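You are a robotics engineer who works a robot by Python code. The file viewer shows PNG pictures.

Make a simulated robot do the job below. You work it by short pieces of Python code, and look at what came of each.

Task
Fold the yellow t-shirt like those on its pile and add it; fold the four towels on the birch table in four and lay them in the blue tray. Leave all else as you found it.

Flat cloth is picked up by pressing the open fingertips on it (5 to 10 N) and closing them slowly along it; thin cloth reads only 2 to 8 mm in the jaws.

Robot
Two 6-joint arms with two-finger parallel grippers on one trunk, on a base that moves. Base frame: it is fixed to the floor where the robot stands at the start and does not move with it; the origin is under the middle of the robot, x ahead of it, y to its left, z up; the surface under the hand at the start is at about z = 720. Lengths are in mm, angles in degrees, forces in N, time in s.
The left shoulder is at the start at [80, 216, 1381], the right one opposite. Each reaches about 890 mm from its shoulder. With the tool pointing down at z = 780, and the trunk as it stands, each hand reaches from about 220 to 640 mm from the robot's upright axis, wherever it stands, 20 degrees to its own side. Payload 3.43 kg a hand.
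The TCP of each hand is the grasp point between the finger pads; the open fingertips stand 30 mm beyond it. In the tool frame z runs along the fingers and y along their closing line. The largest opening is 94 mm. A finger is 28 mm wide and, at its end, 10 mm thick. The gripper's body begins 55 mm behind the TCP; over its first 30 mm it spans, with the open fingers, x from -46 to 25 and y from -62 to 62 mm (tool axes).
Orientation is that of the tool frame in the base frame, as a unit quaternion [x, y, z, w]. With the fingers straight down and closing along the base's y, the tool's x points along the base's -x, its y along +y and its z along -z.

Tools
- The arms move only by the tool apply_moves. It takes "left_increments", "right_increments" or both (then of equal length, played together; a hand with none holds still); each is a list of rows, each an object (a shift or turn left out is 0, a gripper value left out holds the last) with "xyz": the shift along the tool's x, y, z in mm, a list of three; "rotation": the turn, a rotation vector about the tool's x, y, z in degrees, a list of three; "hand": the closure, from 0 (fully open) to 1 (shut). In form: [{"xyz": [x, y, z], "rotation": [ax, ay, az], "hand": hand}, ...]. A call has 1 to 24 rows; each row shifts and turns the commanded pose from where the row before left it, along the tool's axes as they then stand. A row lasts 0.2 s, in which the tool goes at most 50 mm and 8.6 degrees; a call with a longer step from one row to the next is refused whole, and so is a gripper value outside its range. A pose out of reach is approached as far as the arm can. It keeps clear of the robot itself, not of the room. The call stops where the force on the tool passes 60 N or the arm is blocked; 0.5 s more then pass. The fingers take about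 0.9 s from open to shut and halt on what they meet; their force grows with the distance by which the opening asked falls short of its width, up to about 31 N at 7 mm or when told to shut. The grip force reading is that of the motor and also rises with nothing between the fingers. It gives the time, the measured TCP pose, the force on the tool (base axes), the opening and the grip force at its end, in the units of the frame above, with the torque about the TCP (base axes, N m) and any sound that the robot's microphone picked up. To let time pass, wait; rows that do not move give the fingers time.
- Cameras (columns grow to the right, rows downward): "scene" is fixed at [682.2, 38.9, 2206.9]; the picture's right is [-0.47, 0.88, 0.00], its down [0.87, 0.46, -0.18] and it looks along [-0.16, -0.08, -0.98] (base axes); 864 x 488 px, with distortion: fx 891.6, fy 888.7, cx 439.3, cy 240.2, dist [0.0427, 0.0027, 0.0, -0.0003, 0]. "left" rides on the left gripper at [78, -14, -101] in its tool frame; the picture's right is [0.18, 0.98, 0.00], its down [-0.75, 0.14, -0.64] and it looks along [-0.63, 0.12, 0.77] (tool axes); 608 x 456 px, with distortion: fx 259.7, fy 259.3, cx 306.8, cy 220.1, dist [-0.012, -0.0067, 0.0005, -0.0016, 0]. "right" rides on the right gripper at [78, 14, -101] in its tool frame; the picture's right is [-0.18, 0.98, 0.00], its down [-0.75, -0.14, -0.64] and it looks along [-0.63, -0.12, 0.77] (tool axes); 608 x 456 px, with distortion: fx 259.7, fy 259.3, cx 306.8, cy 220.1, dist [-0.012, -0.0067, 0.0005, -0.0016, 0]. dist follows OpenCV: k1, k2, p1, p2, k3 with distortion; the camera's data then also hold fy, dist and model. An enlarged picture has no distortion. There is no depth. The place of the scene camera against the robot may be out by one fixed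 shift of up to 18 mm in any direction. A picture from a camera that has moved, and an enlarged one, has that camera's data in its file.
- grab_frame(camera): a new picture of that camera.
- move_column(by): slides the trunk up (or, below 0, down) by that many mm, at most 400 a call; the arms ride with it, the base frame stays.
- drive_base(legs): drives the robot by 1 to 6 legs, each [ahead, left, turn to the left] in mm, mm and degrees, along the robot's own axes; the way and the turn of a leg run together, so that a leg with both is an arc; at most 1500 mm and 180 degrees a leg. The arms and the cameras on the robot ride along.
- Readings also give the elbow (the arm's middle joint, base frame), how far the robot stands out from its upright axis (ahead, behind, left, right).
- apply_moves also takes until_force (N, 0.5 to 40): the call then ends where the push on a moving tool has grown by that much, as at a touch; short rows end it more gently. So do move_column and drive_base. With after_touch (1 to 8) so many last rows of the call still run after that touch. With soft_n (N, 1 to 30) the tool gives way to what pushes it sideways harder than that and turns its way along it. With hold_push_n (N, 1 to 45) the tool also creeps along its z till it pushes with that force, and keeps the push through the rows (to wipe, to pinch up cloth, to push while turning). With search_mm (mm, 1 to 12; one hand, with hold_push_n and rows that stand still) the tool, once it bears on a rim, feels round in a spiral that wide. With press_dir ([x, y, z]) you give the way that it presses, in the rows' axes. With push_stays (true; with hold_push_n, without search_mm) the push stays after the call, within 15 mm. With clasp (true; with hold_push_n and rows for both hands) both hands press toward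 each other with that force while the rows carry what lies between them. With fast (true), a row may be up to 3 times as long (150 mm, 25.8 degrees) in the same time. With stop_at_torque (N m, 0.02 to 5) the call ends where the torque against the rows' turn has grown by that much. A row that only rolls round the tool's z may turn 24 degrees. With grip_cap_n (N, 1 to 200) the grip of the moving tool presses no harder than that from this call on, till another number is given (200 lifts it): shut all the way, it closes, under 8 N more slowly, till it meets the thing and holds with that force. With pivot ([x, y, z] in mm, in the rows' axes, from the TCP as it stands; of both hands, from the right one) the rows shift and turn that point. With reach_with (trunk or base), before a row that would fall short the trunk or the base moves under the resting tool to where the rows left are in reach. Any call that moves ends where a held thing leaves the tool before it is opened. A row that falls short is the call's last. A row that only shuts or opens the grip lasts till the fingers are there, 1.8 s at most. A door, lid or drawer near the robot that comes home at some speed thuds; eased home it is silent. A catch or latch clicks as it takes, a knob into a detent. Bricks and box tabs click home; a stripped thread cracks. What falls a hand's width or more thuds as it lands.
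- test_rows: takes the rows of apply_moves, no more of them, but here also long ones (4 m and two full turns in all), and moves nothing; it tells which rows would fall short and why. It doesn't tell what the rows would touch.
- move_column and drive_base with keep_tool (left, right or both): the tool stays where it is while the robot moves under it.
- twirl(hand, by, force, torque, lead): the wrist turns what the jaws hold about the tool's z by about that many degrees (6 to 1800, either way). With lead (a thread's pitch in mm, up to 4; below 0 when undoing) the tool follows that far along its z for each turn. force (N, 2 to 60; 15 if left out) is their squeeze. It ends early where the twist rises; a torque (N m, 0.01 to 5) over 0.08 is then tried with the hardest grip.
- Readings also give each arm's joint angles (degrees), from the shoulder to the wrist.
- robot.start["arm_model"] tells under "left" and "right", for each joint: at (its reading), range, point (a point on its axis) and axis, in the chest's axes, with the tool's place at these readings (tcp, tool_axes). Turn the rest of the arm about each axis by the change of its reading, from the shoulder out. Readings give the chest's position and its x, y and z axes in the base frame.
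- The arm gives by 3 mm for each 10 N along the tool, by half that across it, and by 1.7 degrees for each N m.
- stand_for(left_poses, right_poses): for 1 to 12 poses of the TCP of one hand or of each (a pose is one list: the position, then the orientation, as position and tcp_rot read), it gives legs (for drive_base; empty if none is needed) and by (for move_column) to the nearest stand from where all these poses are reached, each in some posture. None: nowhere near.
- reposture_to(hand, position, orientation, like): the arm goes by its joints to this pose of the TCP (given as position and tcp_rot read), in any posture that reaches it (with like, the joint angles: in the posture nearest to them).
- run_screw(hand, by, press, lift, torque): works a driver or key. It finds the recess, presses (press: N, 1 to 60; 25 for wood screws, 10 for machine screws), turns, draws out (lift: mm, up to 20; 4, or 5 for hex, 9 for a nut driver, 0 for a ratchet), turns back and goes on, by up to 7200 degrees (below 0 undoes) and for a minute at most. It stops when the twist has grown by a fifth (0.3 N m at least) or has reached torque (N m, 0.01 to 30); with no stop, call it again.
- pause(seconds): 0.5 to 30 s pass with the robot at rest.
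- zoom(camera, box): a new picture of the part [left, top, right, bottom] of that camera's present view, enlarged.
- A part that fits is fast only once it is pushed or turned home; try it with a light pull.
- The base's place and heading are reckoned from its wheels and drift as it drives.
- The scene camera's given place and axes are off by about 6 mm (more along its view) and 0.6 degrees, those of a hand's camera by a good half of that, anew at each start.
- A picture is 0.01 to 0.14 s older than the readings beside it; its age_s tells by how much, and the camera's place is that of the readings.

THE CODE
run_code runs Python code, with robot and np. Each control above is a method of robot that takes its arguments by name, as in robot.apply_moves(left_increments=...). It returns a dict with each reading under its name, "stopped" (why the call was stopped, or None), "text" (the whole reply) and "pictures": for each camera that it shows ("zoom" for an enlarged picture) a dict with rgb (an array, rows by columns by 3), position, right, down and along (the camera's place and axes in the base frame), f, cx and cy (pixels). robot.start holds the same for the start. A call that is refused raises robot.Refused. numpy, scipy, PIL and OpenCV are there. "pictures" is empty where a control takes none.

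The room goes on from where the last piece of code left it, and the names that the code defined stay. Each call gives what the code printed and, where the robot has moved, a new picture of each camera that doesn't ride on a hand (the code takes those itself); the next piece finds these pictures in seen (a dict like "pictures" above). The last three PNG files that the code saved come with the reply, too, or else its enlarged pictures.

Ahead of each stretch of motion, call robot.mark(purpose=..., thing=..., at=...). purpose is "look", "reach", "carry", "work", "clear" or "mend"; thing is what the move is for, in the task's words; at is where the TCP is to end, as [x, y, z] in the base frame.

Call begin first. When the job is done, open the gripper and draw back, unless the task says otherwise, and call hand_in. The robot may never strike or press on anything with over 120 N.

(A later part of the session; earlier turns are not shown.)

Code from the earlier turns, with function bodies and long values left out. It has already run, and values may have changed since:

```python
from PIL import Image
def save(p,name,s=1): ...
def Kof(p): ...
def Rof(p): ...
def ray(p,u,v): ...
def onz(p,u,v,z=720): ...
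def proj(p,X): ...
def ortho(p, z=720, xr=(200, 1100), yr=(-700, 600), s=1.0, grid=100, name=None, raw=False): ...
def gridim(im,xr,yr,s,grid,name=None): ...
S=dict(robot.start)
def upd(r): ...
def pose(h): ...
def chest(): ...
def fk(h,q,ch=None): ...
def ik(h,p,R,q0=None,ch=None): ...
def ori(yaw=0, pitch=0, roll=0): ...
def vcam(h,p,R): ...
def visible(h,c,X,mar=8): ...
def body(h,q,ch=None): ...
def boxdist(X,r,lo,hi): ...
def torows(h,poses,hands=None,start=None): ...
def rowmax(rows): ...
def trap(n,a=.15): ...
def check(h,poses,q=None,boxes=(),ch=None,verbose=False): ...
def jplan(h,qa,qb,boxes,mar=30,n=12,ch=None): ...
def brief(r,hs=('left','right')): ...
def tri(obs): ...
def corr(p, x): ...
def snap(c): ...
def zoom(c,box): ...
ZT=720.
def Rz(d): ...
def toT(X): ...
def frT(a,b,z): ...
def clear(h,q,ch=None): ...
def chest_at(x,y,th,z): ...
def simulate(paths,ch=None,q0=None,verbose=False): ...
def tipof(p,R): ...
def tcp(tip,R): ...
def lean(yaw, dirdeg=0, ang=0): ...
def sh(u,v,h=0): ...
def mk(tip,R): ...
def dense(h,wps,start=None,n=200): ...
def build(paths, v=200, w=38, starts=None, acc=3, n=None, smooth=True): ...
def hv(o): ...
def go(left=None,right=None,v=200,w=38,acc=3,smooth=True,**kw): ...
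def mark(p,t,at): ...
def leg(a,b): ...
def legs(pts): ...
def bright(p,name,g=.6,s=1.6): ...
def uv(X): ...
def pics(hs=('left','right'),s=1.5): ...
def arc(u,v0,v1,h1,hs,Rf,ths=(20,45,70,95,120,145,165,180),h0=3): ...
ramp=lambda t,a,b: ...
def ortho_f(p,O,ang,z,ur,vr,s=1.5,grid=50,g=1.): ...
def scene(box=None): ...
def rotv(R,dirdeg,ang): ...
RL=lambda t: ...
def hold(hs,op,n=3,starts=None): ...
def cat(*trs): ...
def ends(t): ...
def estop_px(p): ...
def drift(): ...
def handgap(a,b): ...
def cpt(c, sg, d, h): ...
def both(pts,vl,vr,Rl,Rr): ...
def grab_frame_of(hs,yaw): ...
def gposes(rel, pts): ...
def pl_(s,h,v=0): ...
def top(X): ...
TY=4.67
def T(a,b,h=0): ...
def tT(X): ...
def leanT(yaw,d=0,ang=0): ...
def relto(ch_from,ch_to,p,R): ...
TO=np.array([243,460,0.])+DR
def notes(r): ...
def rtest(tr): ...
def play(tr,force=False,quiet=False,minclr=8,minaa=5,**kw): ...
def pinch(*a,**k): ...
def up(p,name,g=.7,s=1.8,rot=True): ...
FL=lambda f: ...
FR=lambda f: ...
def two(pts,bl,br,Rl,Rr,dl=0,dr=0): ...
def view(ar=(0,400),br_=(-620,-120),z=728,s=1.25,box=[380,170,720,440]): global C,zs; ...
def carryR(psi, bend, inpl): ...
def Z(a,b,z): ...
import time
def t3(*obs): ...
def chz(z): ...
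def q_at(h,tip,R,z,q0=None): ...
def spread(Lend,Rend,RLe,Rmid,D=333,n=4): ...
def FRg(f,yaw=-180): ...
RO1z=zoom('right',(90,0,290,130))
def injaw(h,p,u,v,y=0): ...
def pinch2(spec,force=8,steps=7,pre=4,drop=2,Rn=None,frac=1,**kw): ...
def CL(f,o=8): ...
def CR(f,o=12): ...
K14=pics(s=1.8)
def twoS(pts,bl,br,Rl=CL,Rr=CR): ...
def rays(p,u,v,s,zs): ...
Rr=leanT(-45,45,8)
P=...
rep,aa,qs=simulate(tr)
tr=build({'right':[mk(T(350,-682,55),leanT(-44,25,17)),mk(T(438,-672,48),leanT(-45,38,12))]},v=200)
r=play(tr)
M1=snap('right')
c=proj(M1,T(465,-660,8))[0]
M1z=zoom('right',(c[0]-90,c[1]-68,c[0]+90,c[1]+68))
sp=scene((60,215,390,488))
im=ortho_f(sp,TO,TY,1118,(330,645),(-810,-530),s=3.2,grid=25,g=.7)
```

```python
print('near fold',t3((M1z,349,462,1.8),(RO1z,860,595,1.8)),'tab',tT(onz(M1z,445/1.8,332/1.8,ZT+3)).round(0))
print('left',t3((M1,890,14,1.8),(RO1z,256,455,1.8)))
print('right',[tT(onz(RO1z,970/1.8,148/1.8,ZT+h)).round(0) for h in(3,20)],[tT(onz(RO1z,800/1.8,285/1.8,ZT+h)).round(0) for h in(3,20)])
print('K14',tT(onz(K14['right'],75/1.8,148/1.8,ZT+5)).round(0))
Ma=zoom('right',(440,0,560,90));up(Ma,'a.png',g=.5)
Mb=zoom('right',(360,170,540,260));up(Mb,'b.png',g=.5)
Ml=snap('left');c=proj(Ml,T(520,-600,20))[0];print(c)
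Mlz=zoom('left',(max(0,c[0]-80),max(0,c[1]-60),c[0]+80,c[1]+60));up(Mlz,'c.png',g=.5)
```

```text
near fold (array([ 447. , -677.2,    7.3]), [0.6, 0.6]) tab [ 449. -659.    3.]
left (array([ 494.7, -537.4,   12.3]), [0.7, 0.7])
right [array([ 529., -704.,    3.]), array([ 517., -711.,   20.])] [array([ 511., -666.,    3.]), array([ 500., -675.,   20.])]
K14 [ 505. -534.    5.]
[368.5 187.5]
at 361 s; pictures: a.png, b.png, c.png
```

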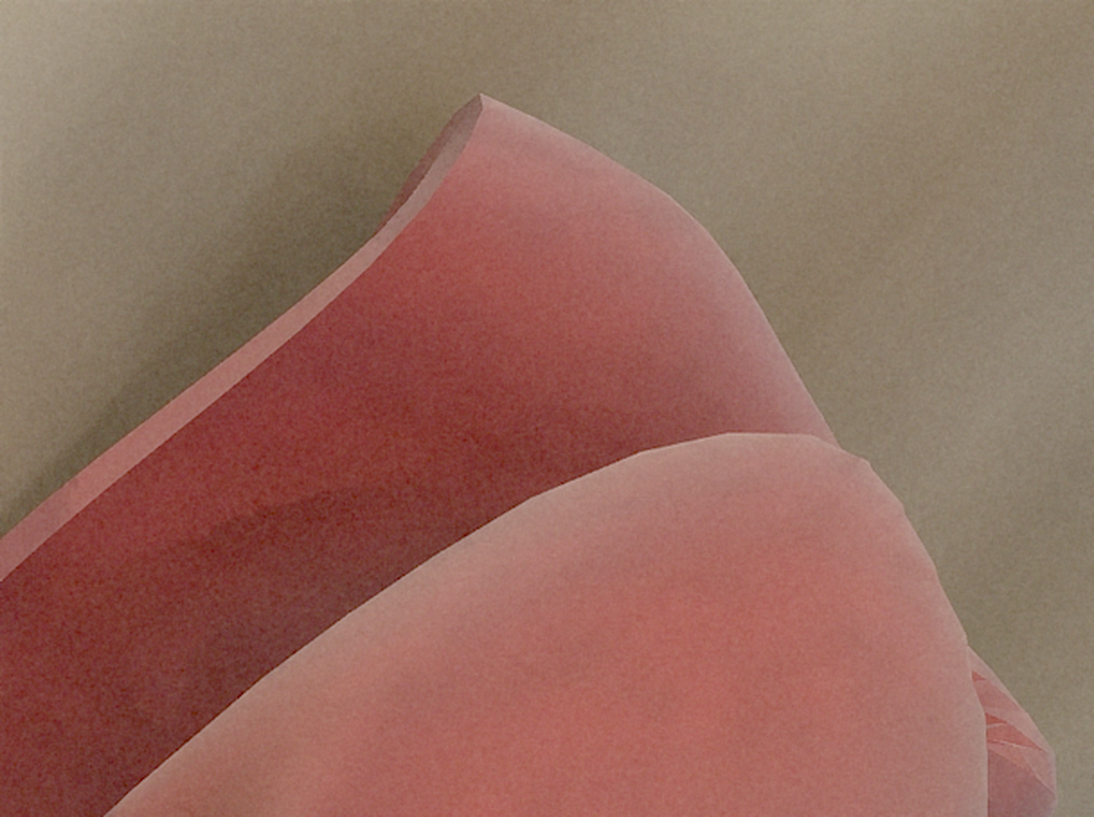

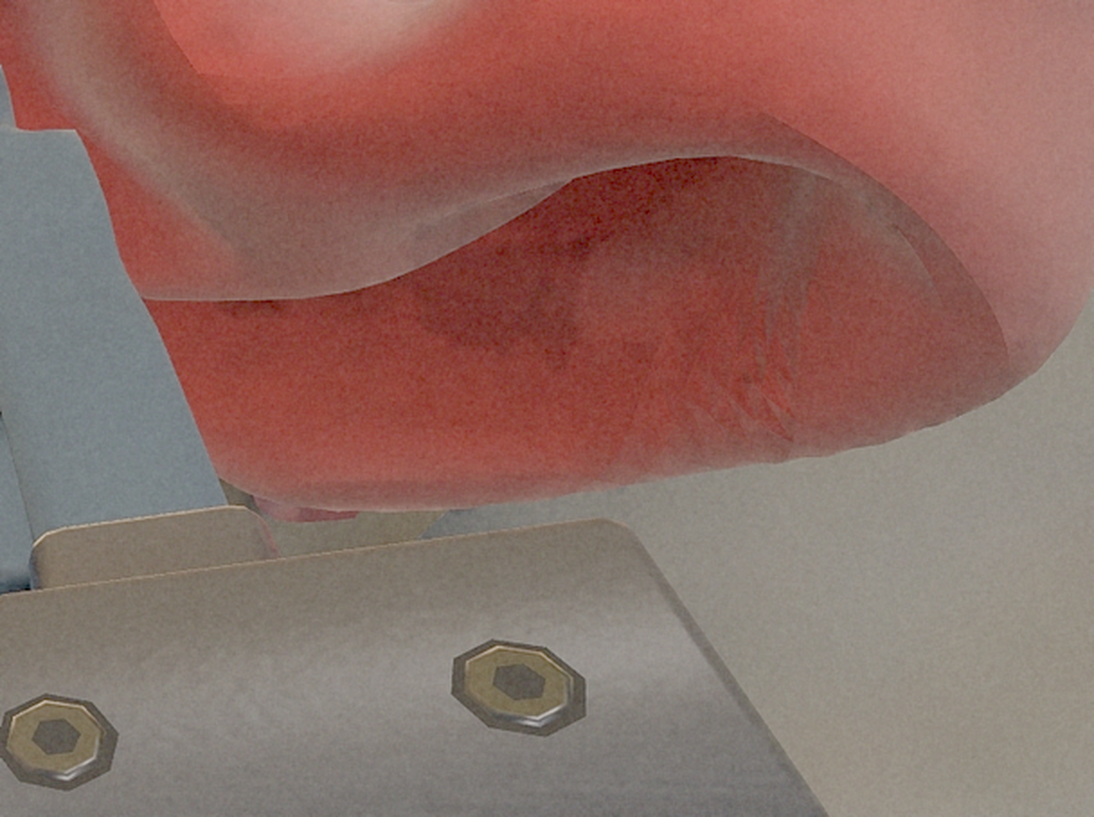

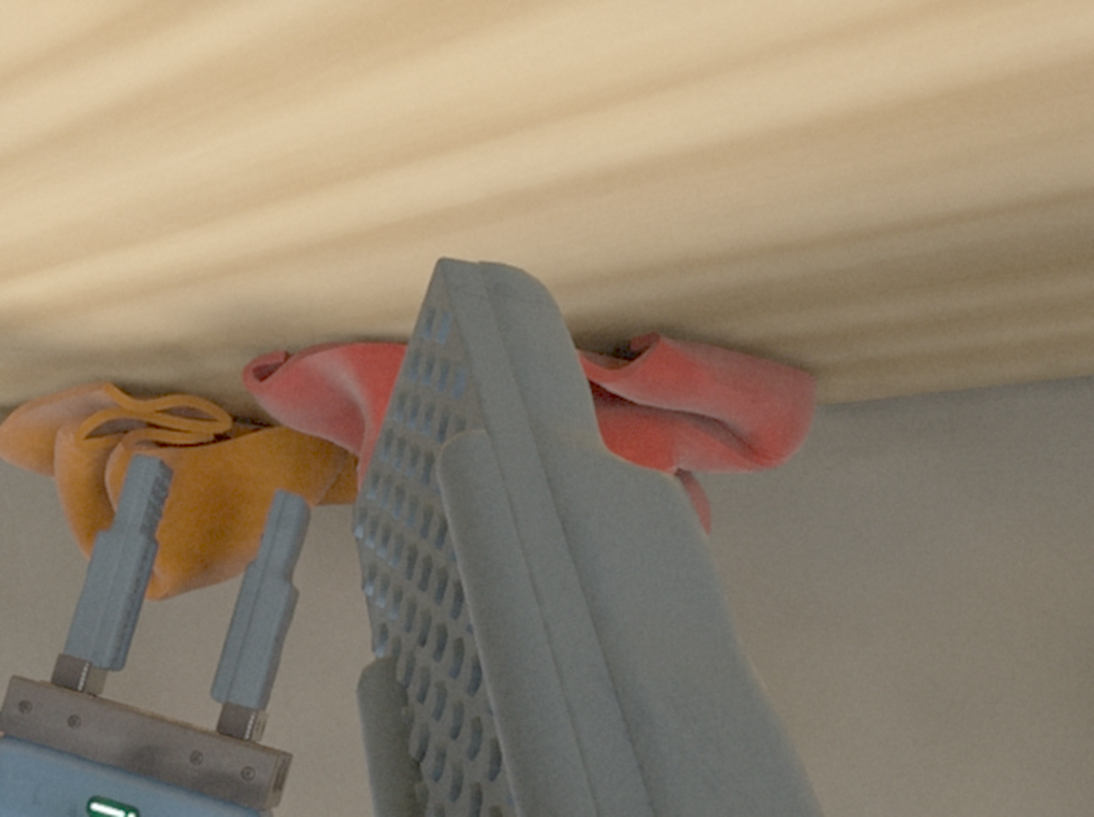

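```python
u45=T(1,1,0)-T(0,0,0)
r=go(right=[mk(T(453,-669,28),leanT(-45,43,9))+(38,),mk(T(456,-668,10),Rr)+(38,)],v=90)
r=pinch2({'right':u45},force=8,drop=1.5);brief(r,('right',))
M2=snap('right');up(M2,'a.png',g=.5)
c=proj(M2,tipof(*pose('right')))[0];M2z=zoom('right',(c[0]-90,c[1]-68,c[0]+90,c[1]+68));up(M2z,'b.png',g=.5)
print(tT(tipof(*pose('right'))))
```

```text
{'right': (0.0, 8.3, (40, 'shelf', 0))} arms 319 rows 5
t 365.2 stopped None
  right [ 759.7 -160.1  752.6] F [-2.9, -2.3, 5.0] open 6.4 g 6.2 q [ -7.6  54.1   0.   24.7   4.8 -72.3  51.1]
  chest [37.0, -102.0, 1235.4]
[ 468.1 -657.3    2.9]
at 365 s; pictures: scene, a.png, b.png
```

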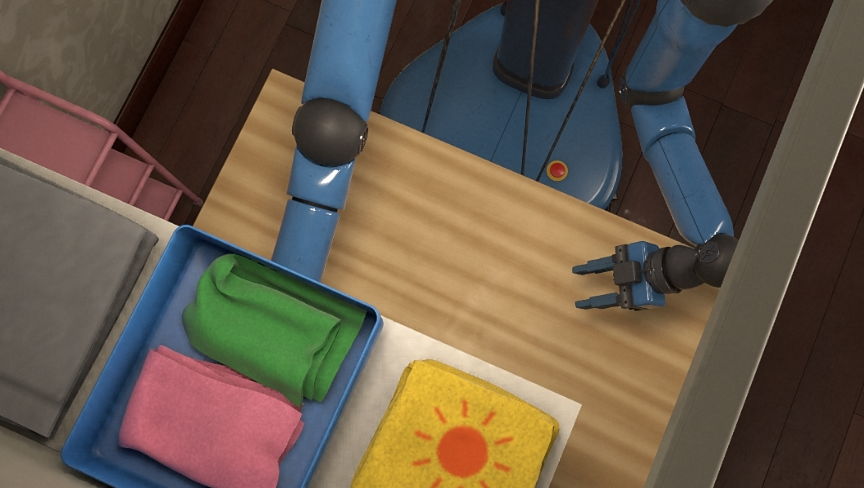

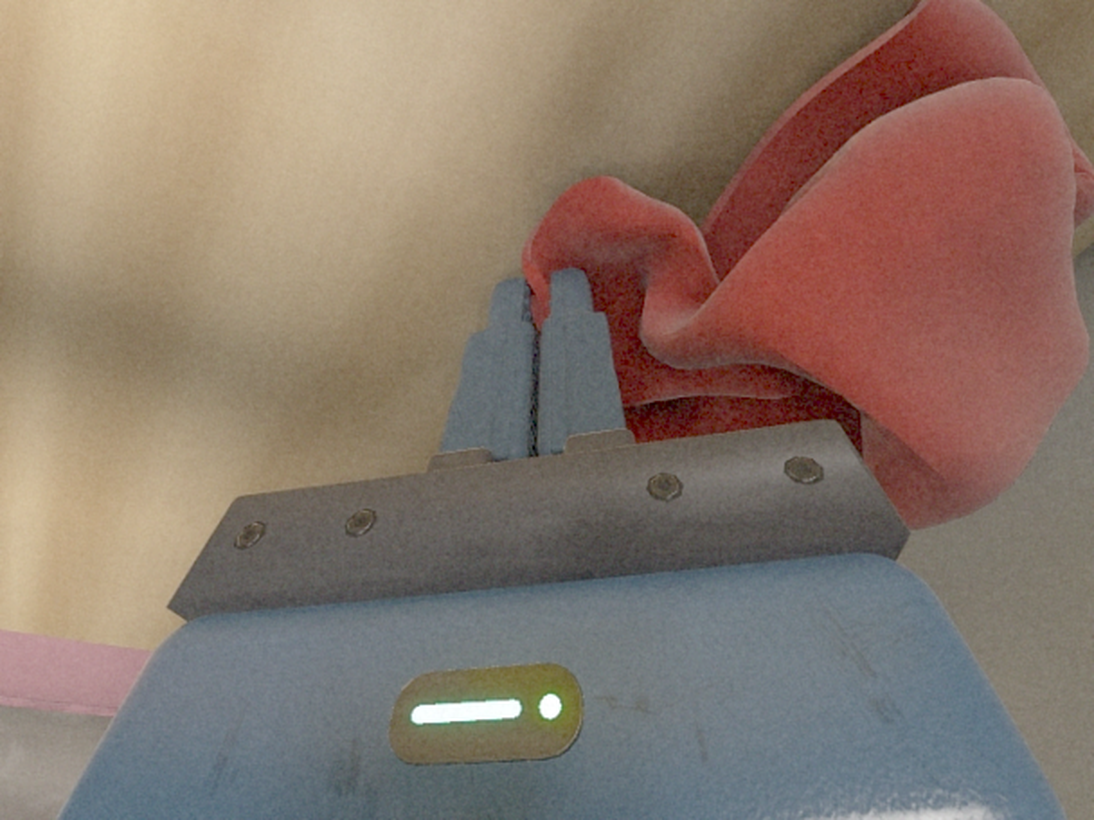

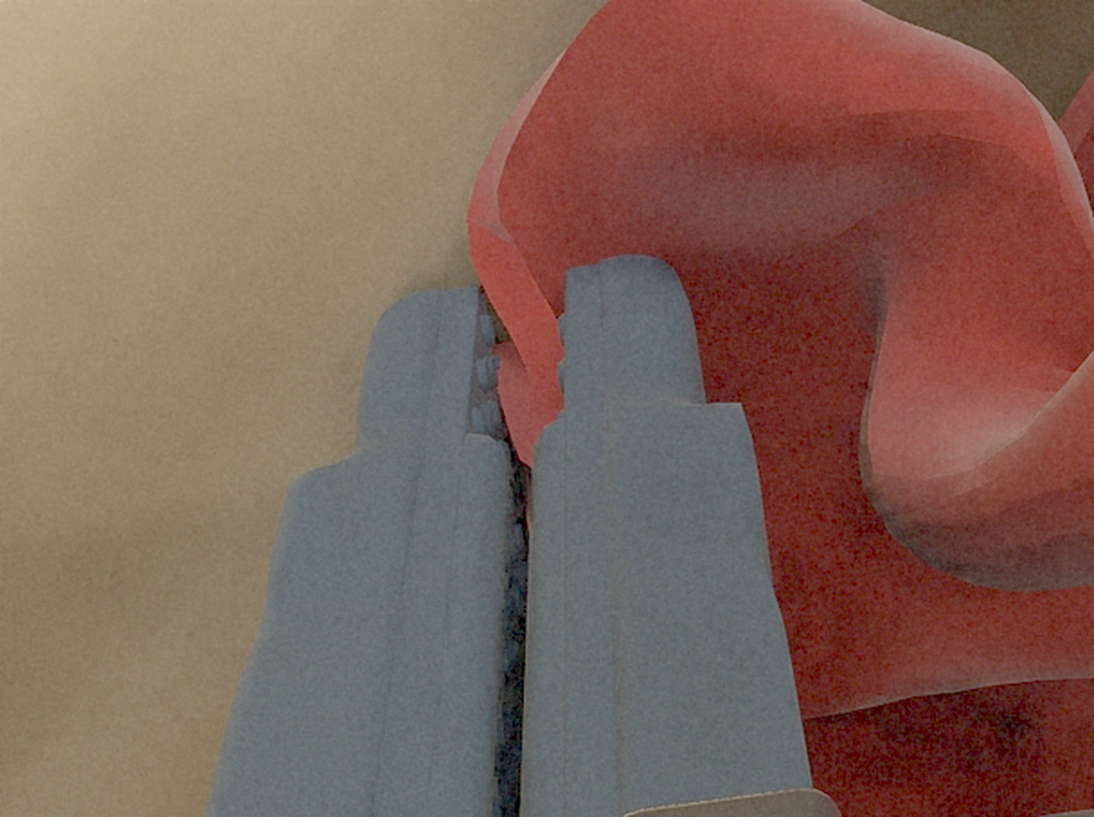

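```python
pR=[mk(T(440,-660,38),leanT(-45,42,12))+(0,),mk(T(310,-635,65),leanT(-46,38,20))+(0,),mk(T(245,-605,145),leanT(-48,36,33))+(0,),mk(T(235,-585,236),leanT(-50,35,45))+(0,)]
mark('work','red towel: lift by a corner to unfold',pR[-1][0]+[0,0,274])
r=go(right=pR,v=190);brief(r,('right',))
if S['right_opening']>1.2:
    r=upd(robot.move_column(by=274))
    mark('reach','red towel: second corner',tcp(T(200,-520,170),leanT(-65,-65,66)))
    r=go(left=[mk(T(160,-345,215),leanT(-65,-65,66))+(48,)],v=190);brief(r)
time.sleep(1)
N1=pics(s=1.8);zs=scene((300,160,480,330));up(zs,'c.png',s=1.5,g=.6)
```

```text
{'right': (0.0, 15.3, (38, 'shelf', 3))} arms 245 rows 13
t 368.2 stopped None
  right [ 508.1 -117.4  975. ] F [0.5, -0.9, -1.2] open 6.2 g 5.3 q [ -16.5    5.6    0.   140.3   13.5 -102.2   74.8]
  chest [37.8, -102.0, 1235.4]
{'left': (0.0, 8.9, (138, 'shelf', 2))} arms 274 rows 7
t 374.1 stopped None
  left [416.1 153.  947.7] F [1.2, 2.0, 2.2] open 47.9 g 0.1 q [  37.    -6.5    0.    82.4   64.1  -94.3 -107.7]
  right [ 508.1 -117.1 1247.7] F [-0.7, -0.2, -1.7] open 6.2 g 5.7 q [ -16.5    5.6    0.   140.3   13.4 -102.2   74.8]
  chest [38.0, -101.8, 1508.2]
at 376 s; pictures: scene, a.png, b.png, c.png
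```

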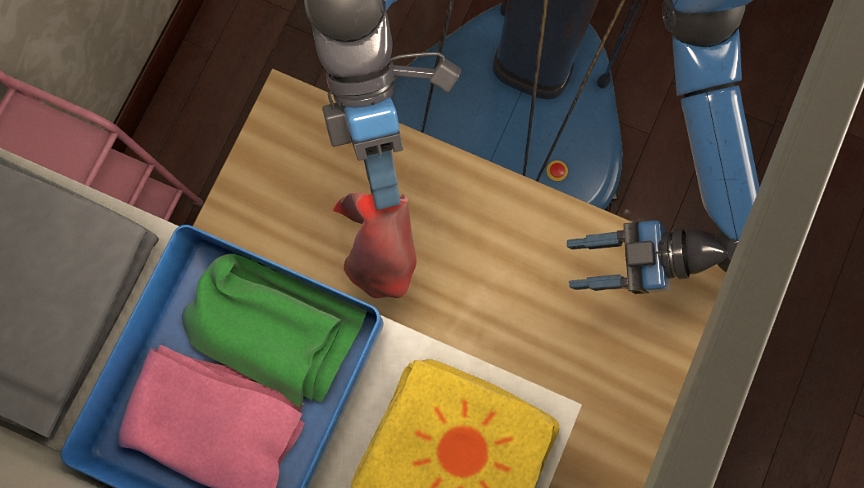

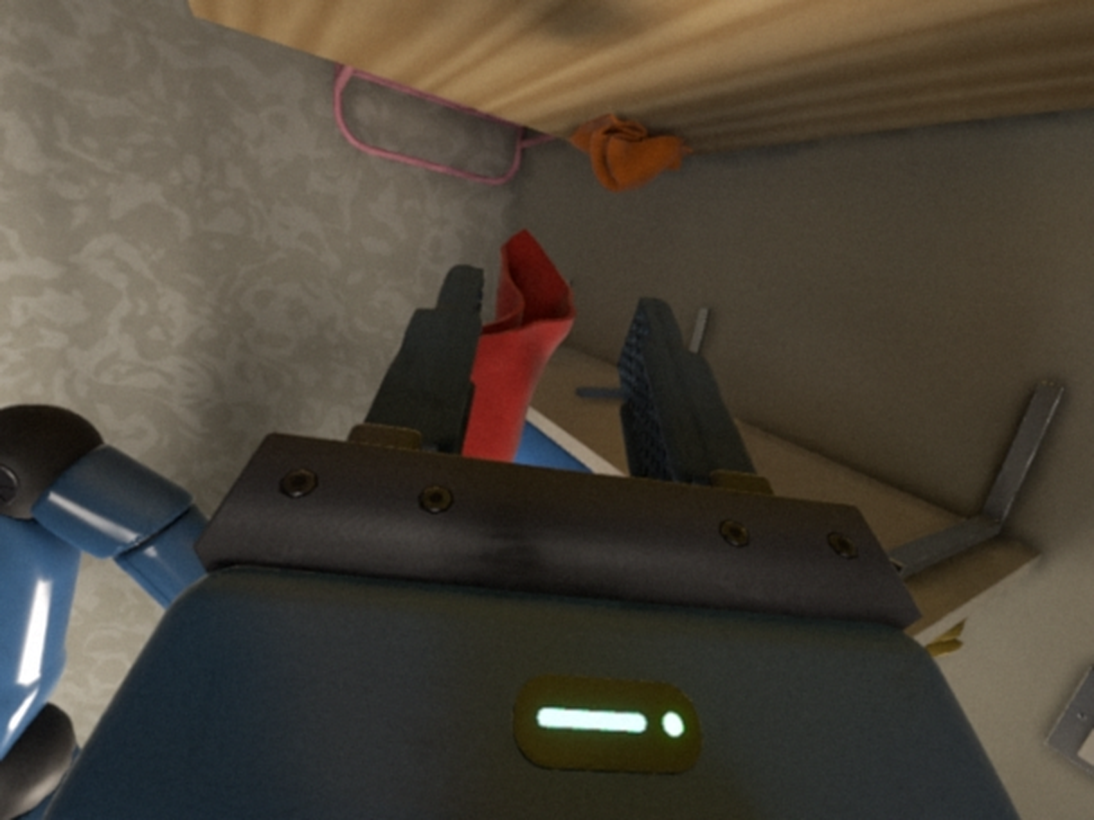

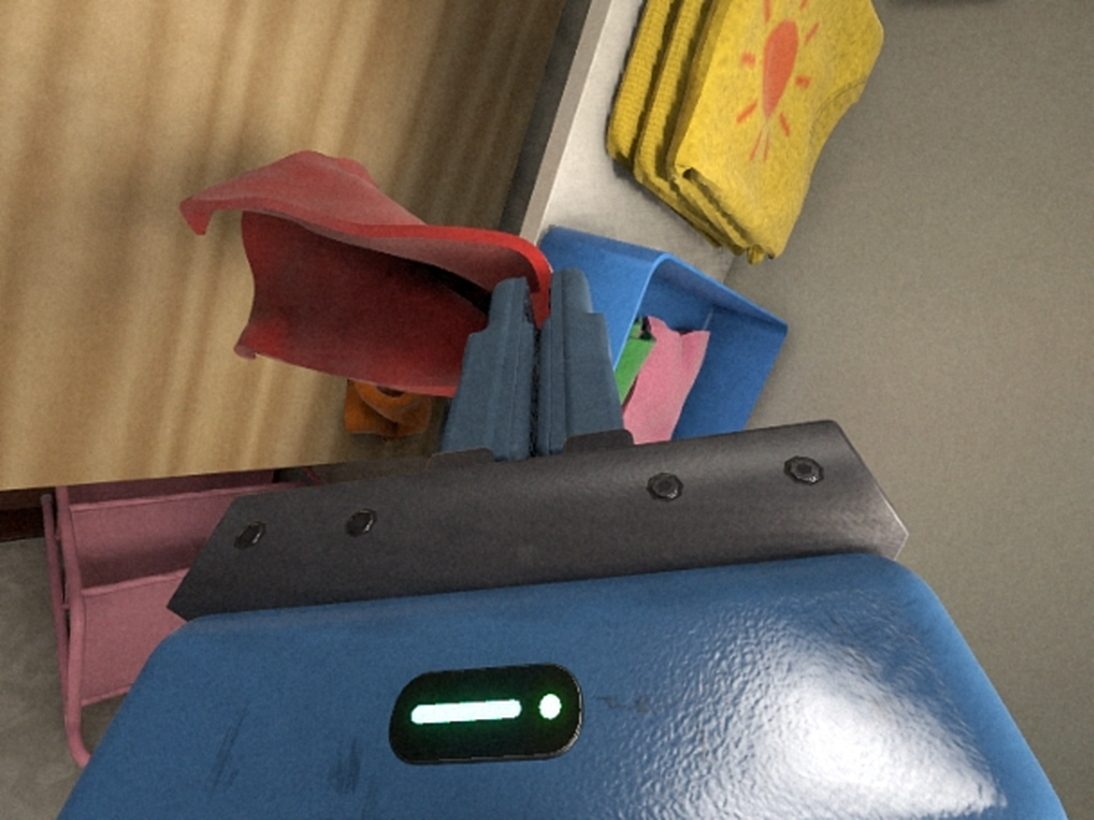

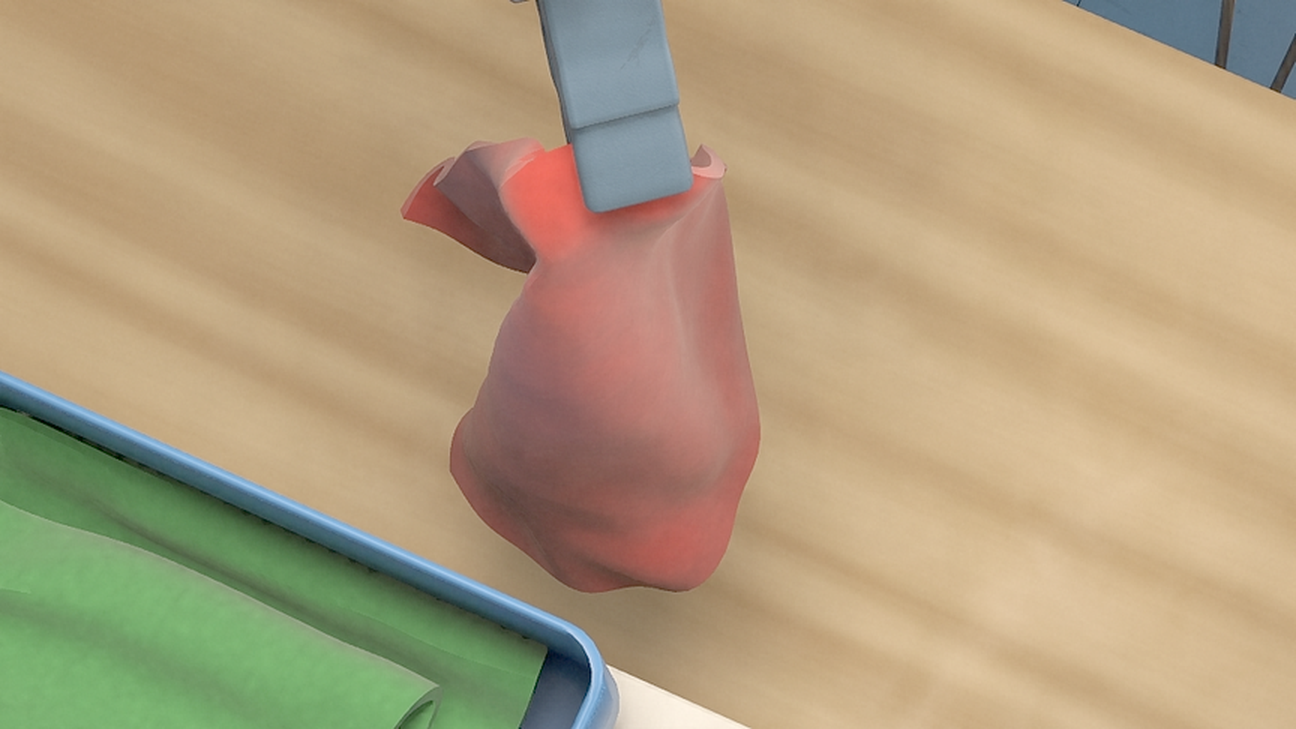

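```python
Lz=zoom('left',(225,110,375,260));up(Lz,'a.png',g=.5)
Rz_=zoom('right',(80,65,340,245));up(Rz_,'b.png',g=.5)
tipR=tipof(*pose('right'))
for n,a,b in[('left',(205,233),(703,147)),('left2',(183,208),(724,170)),('right',(245,356),(402,214))]:
    X,e=tri([(N1['right'],a[0]/1.8,a[1]/1.8),(zs,b[0]/1.5,b[1]/1.5)]);print(n,tT(X).round(0),e,round(np.linalg.norm(X-tipR)))
p=N1['left'];o=np.array(p['position']);d=ray(p,525/1.8,230/1.8)
for s in(350,380,410,440):X=o+d*s;print(s,tT(X).round(0),round(np.linalg.norm(X-tipR)))
print(tT(tipR))
```

```text
left [ 181. -598.  339.] [6.6, 6.6] 176
left2 [ 178. -593.  303.] [6.3, 6.3] 211
right [ 227. -682.  275.] [2.9, 2.9] 251
350 [ 236. -528.  178.] 333
380 [ 250. -555.  176.] 332
410 [ 263. -582.  174.] 333
440 [ 276. -609.  172.] 338
[ 235.1 -584.7  506.4]
at 378 s; pictures: a.png, b.png
```

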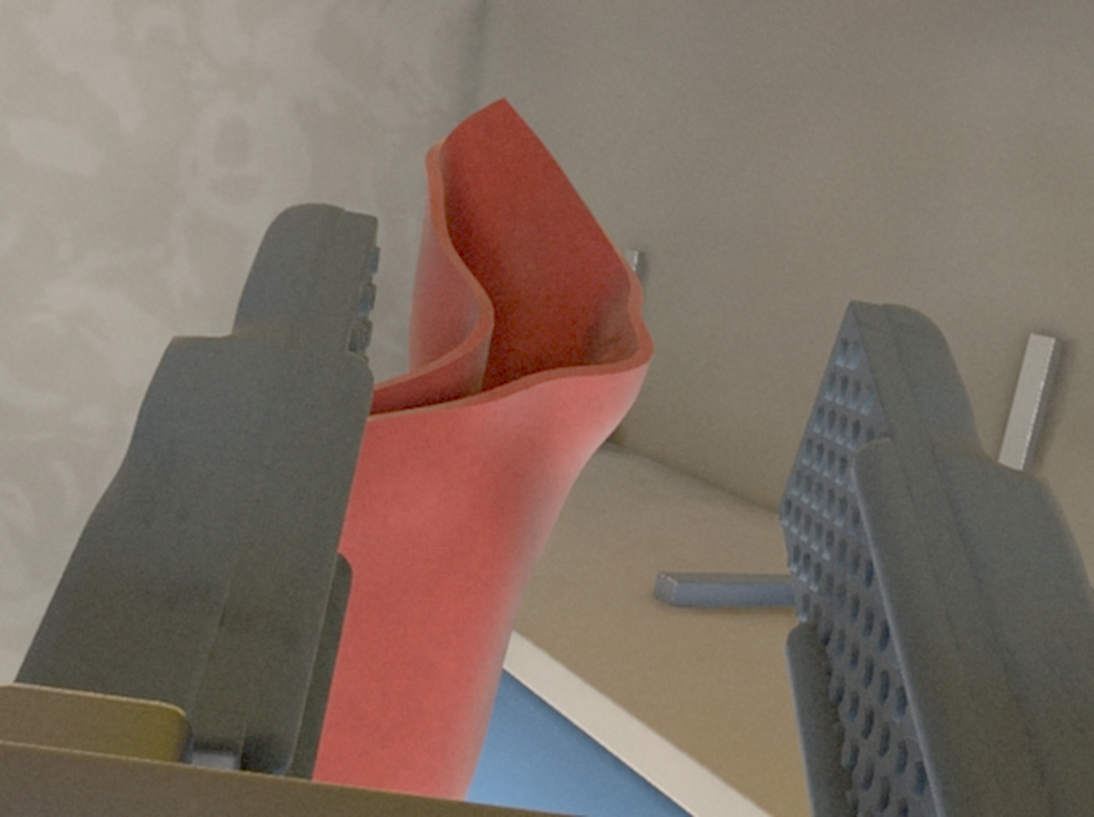

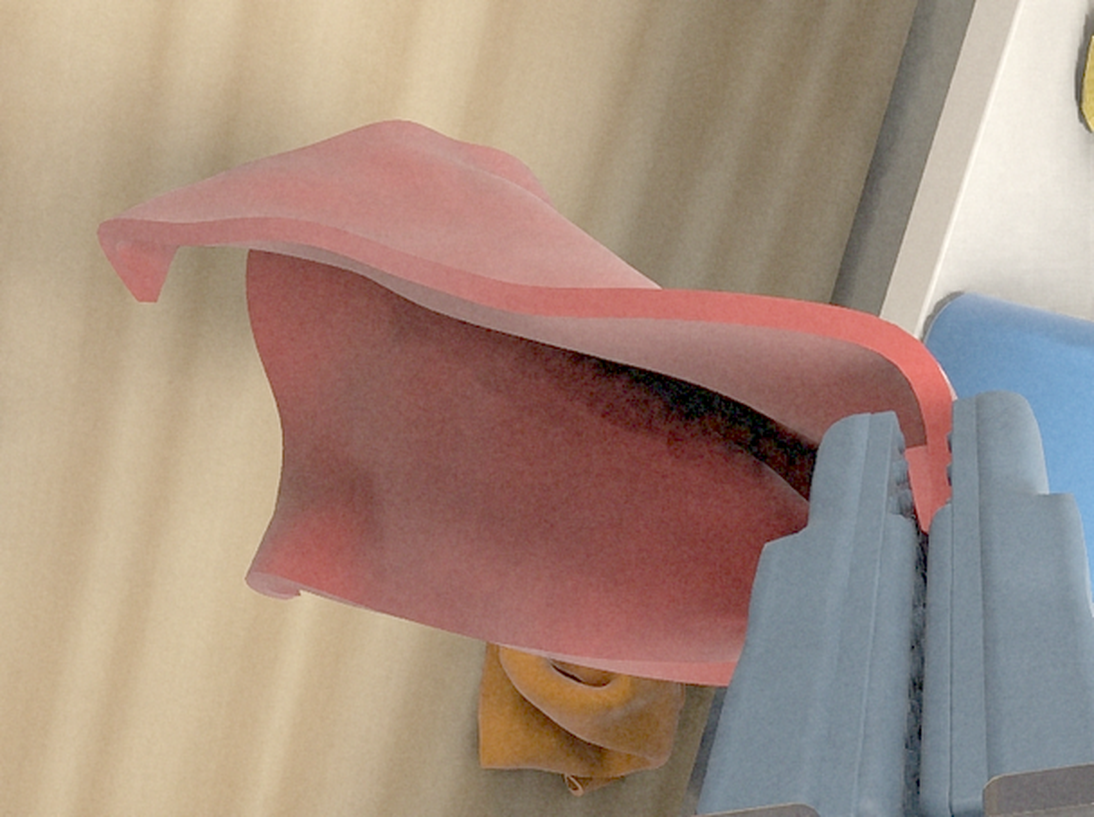

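```python
RLg=leanT(-65,-65,66)
P={'right':[mk(T(245,-660,402),leanT(-130,-45,44))+(0,)],'left':[mk(T(178,-490,212),RLg)]}
tr=build(P,v=130,w=34);rep,aa,qs=simulate(tr);print(rep,aa,qs,rtest(tr))
```

```text
{'right': {'err': np.float64(0.0), 'dq': np.float64(6.8), 'clr': (64, 'trayF', 13)}, 'left': {'err': np.float64(0.0), 'dq': np.float64(2.8), 'clr': (142, 'shelf', 13)}} 175 {'left': array([  7.4, -11.9,   0. ,  86.7,  69.8, -68. , -97.3]), 'right': array([ -35.7,    6.9,    0. ,  115.3,  -45.7, -106.7,  145.6])} every row is in reach
at 378 s; pictures: scene
```

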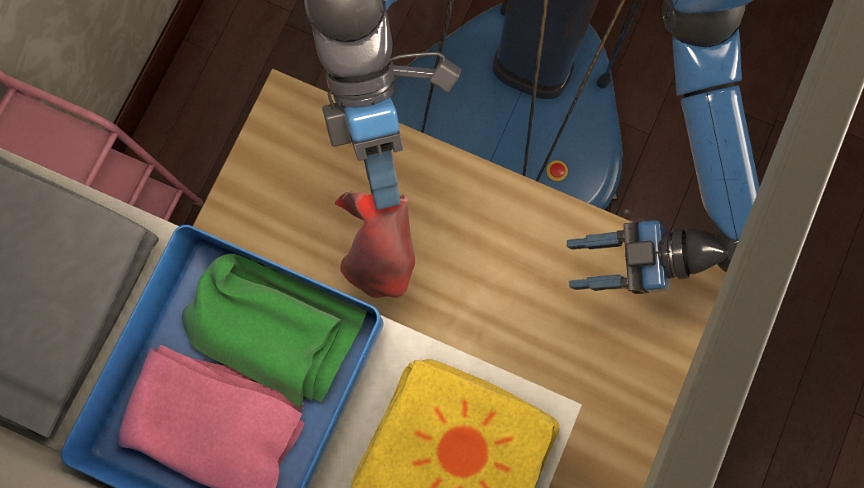

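```python
mark('reach','red towel: second corner',tcp(T(237,-630,190),RLg))
r=play(tr);brief(r)
time.sleep(1.5)
N2=pics(s=1.8);zs=scene((265,150,435,310));up(zs,'c.png',s=1.5,g=.6)
```

```text
{'right': (0.0, 6.8, (64, 'trayF', 13)), 'left': (0.0, 2.8, (142, 'shelf', 13))} arms 175 rows 14
t 381.1 stopped None
  left [446.1  10.  943.7] F [0.8, 1.5, 2.3] open 47.9 g 0.1 q [  7.4 -11.8   0.   86.8  69.6 -68.2 -96.9]
  right [ 524.8 -164.5 1143.3] F [-1.7, -0.1, 1.2] open 6.2 g 4.6 q [ -35.7    6.8    0.   115.5  -45.5 -106.5  145.5]
  chest [38.1, -101.9, 1508.2]
at 384 s; pictures: scene, a.png, b.png, c.png
```

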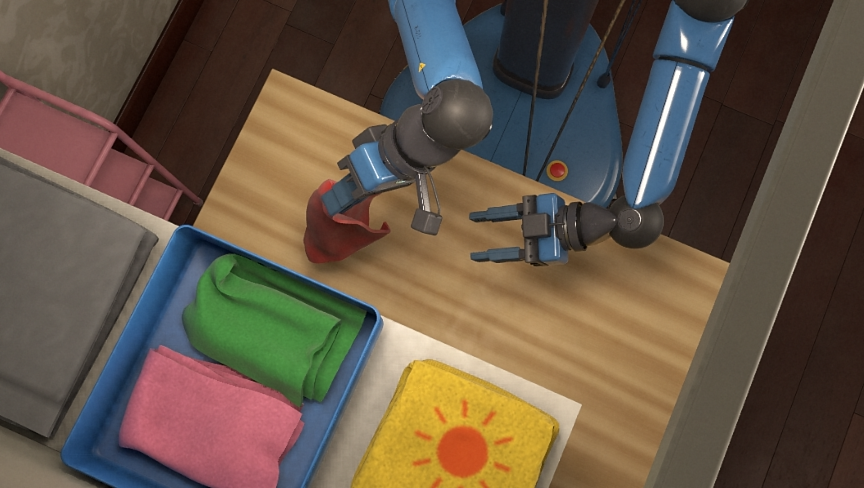

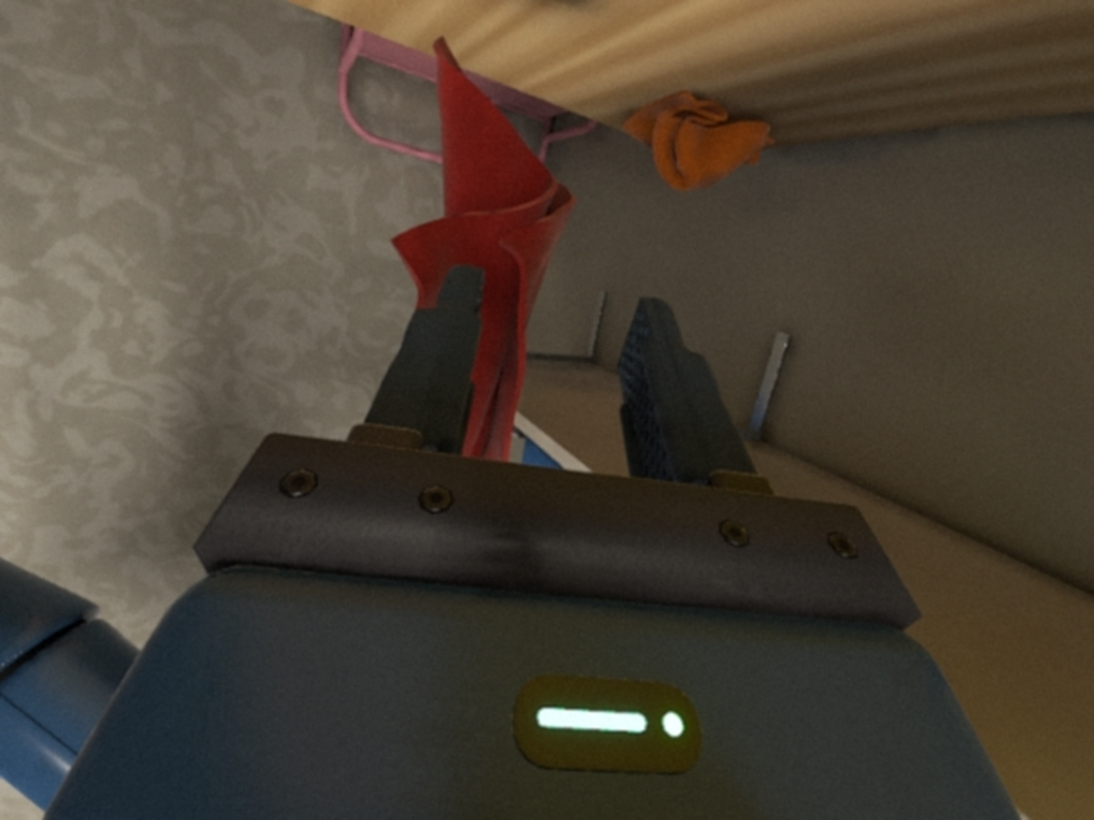

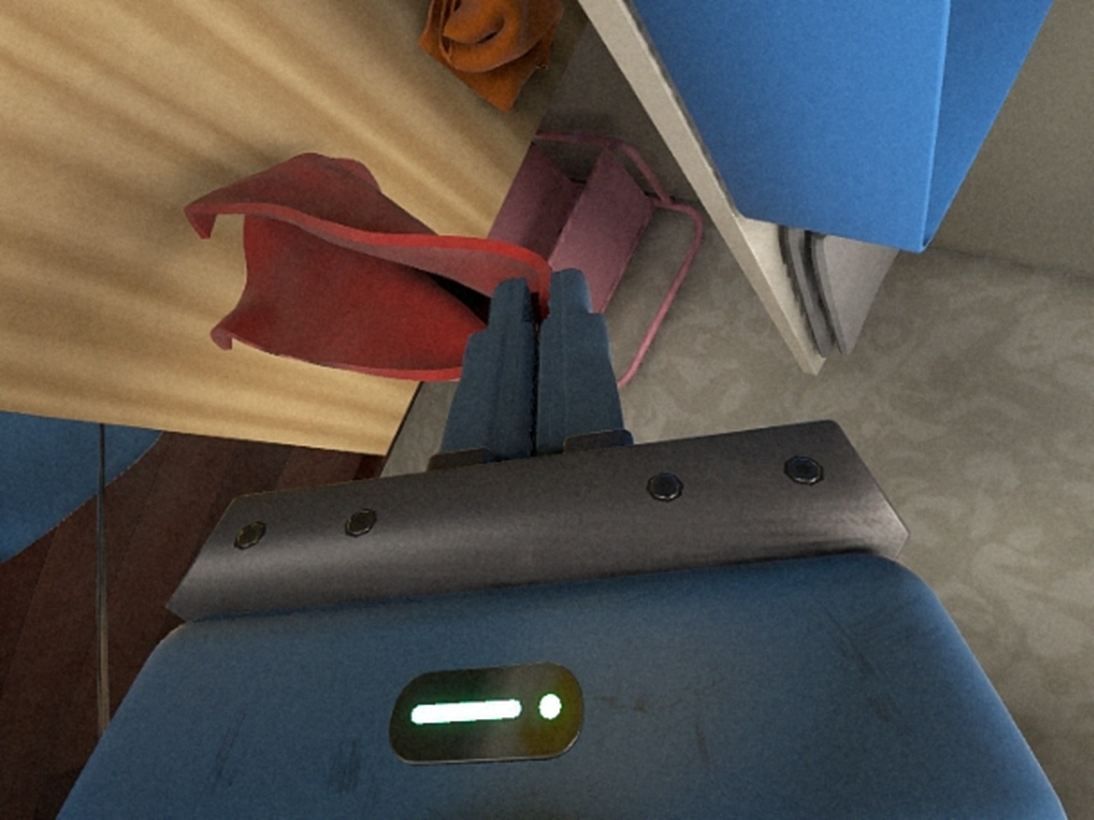

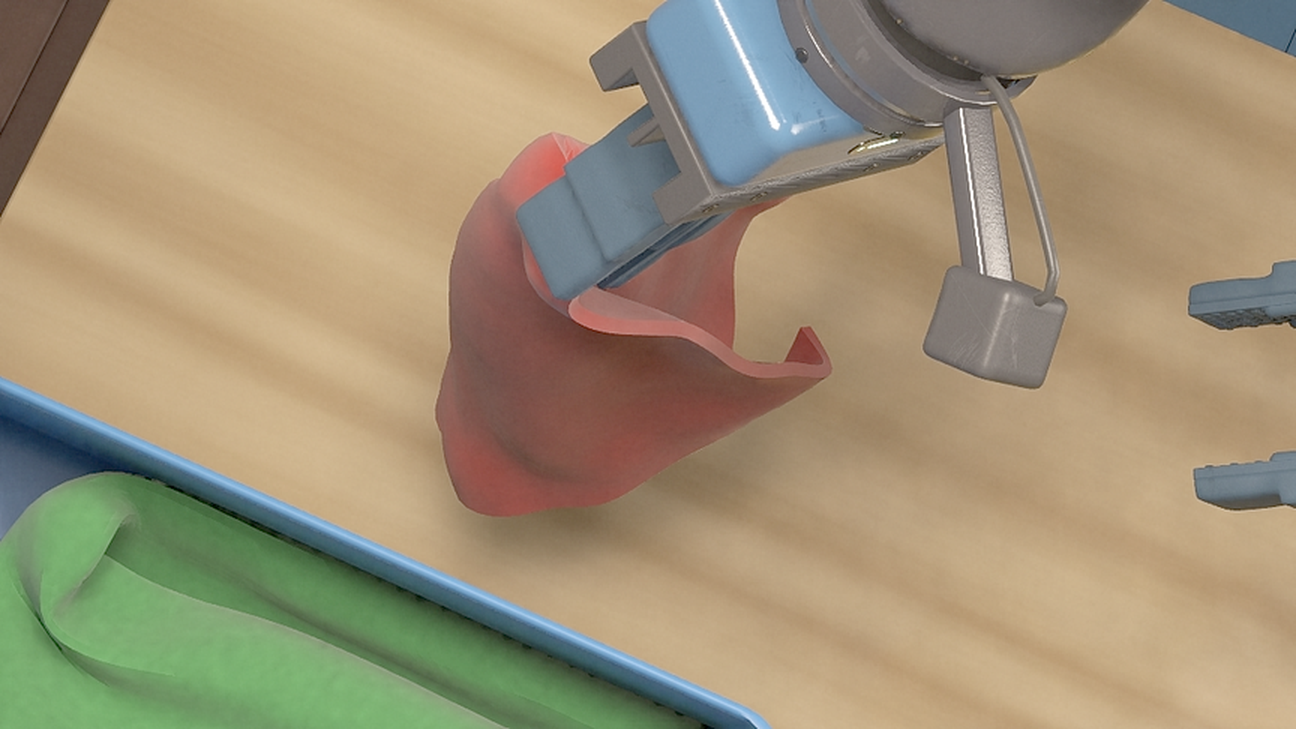

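```python
Lz=zoom('left',(205,85,345,190));up(Lz,'a.png',g=.45)
Rz_=zoom('right',(85,75,205,165));up(Rz_,'b.png',g=.5)
zs2=scene((355,205,405,255));up(zs2,'c.png',s=1.5,g=.6)
print(t3((N2['left'],498,240,1.8),(zs,807,328,1.5),(N2['right'],207,238,1.8)),t3((N2['left'],523,268,1.8),(zs,828,370,1.5),(N2['right'],186,210,1.8)))
print('other',t3((N2['left'],392,240,1.8),(N2['right'],226,349,1.8)))
```

```text
(array([ 205.2, -618.1,  186.7]), [4.2, 5.5, 3.0]) (array([ 216.3, -603.6,  199.1]), [4.0, 4.7, 2.0])
other (array([ 154.2, -645.1,  196.6]), [3.5, 3.5])
at 385 s; pictures: a.png, b.png, c.png
```

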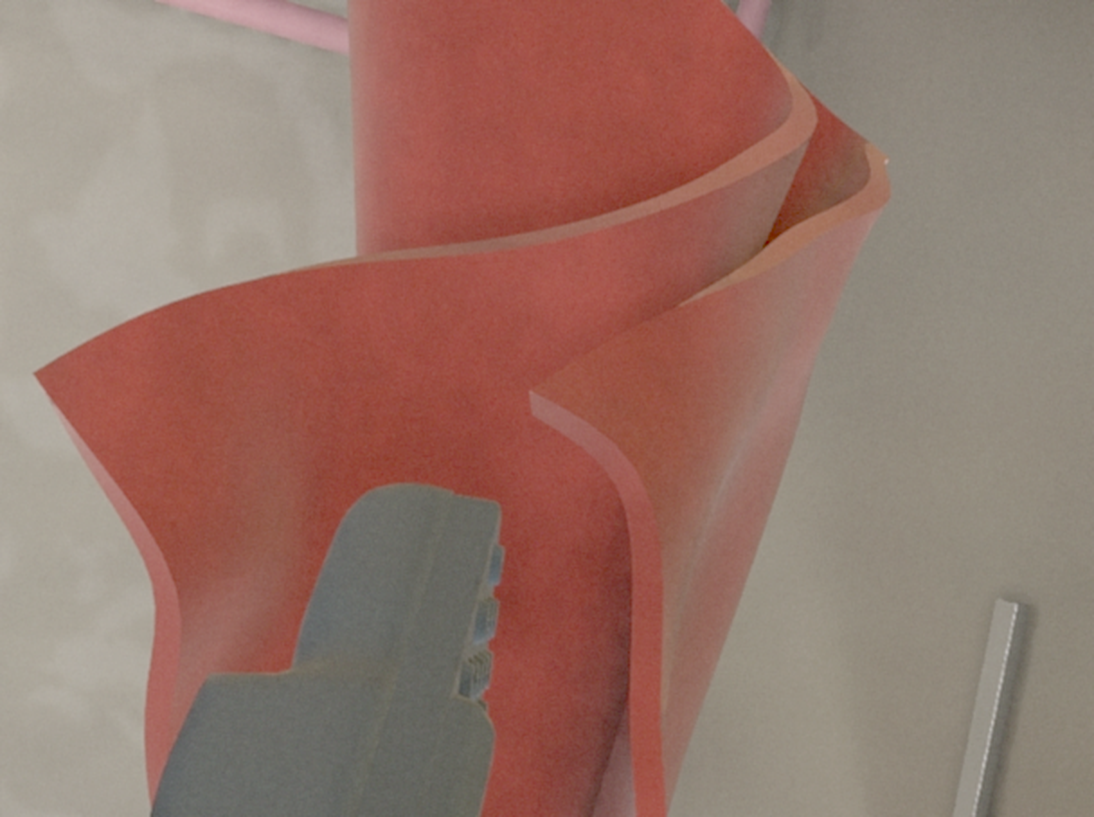

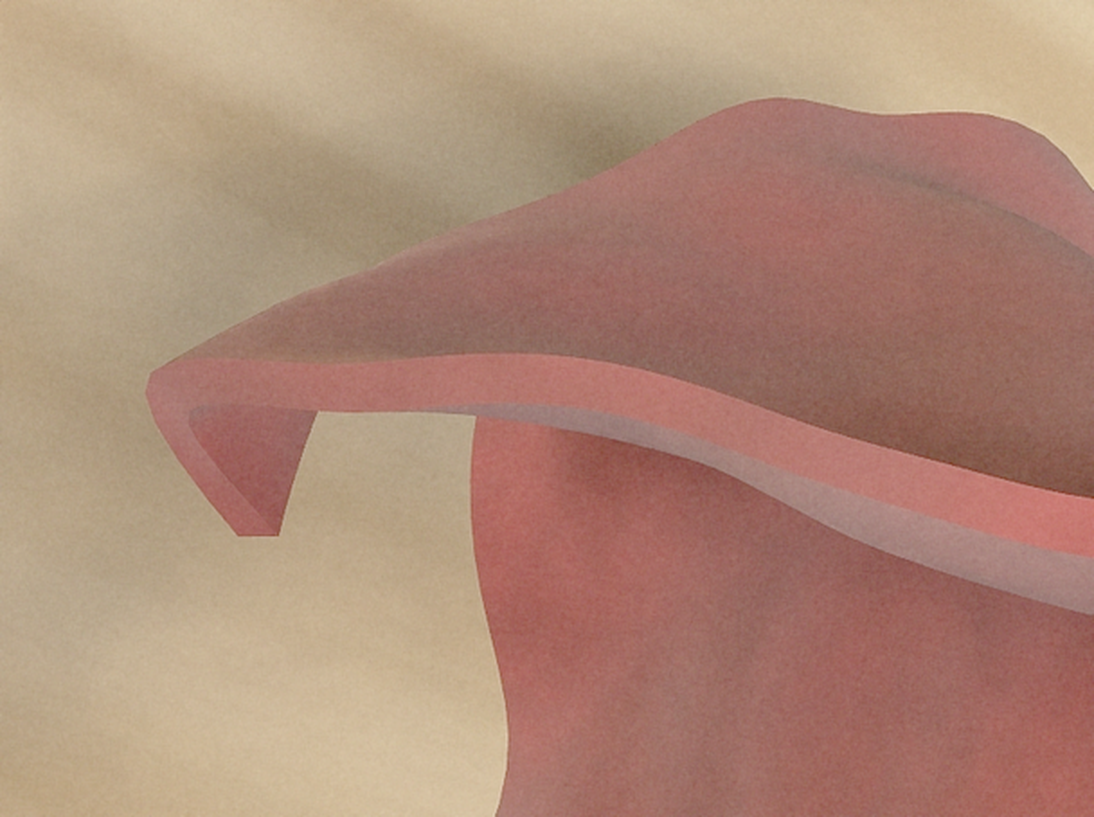

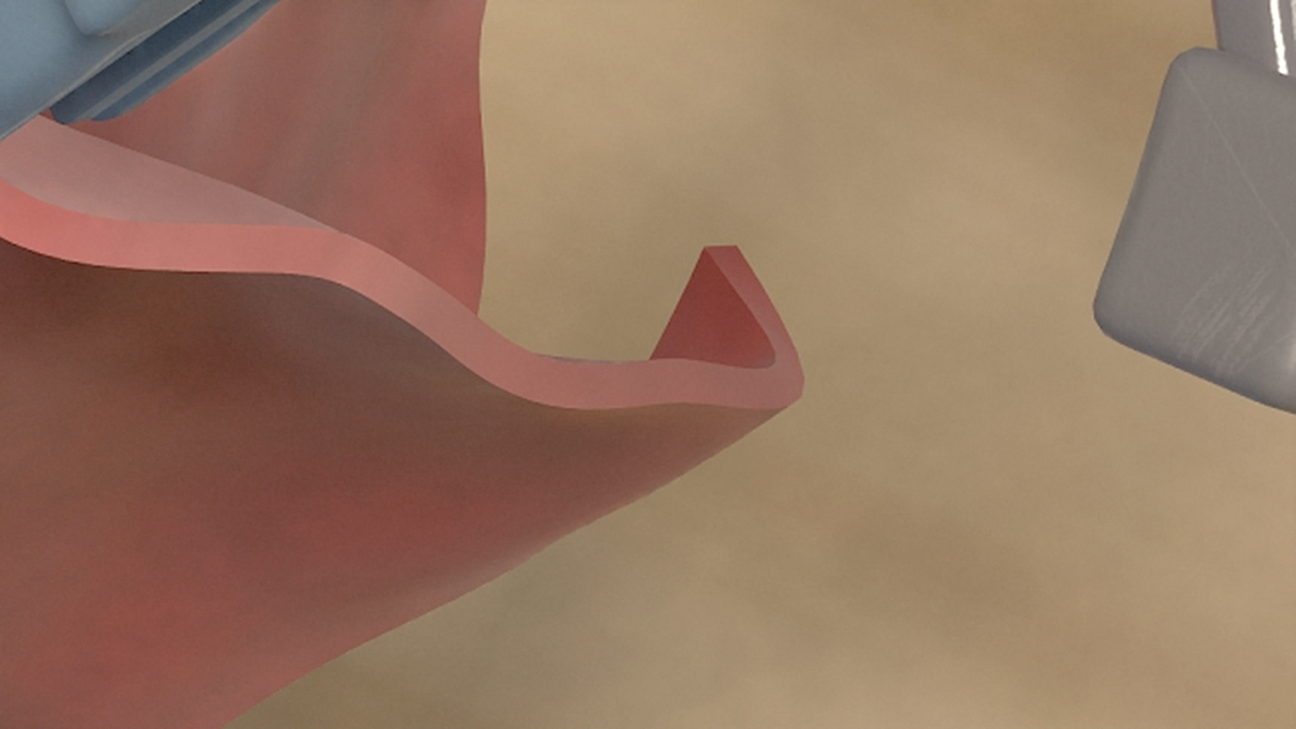

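```python
print('corner',t3((Lz,531,402,1.8),(Rz_,258,535,1.8)),t3((Lz,531,402,1.8),(zs2,720,247,1.5)))
print('bend',t3((Lz,632,490,1.8),(Rz_,165,385,1.8)),t3((Lz,632,490,1.8),(zs2,795,385,1.5)))
print('far',t3((Lz,880,190,1.8),(Rz_,780,100,1.8)),t3((Lz,880,190,1.8),(zs,600,505,1.5)))
print('other',t3((Lz,36,374,1.8),(N2['right'],226,349,1.8)))
```

```text
corner (array([ 205.1, -617.8,  189.1]), [0.7, 0.7]) (array([ 202.6, -616.2,  189.6]), [2.5, 2.5])
bend (array([ 216.1, -604.7,  197.7]), [0.2, 0.2]) (array([ 213. , -602.5,  198. ]), [1.7, 1.7])
far (array([ 279.6, -663.3,  145. ]), [0.1, 0.1]) (array([ 276.8, -660.5,  145.7]), [0.9, 0.9])
other (array([ 149.9, -646.4,  196.3]), [0.6, 0.6])
at 385 s; pictures: none, as the robot has not moved
```

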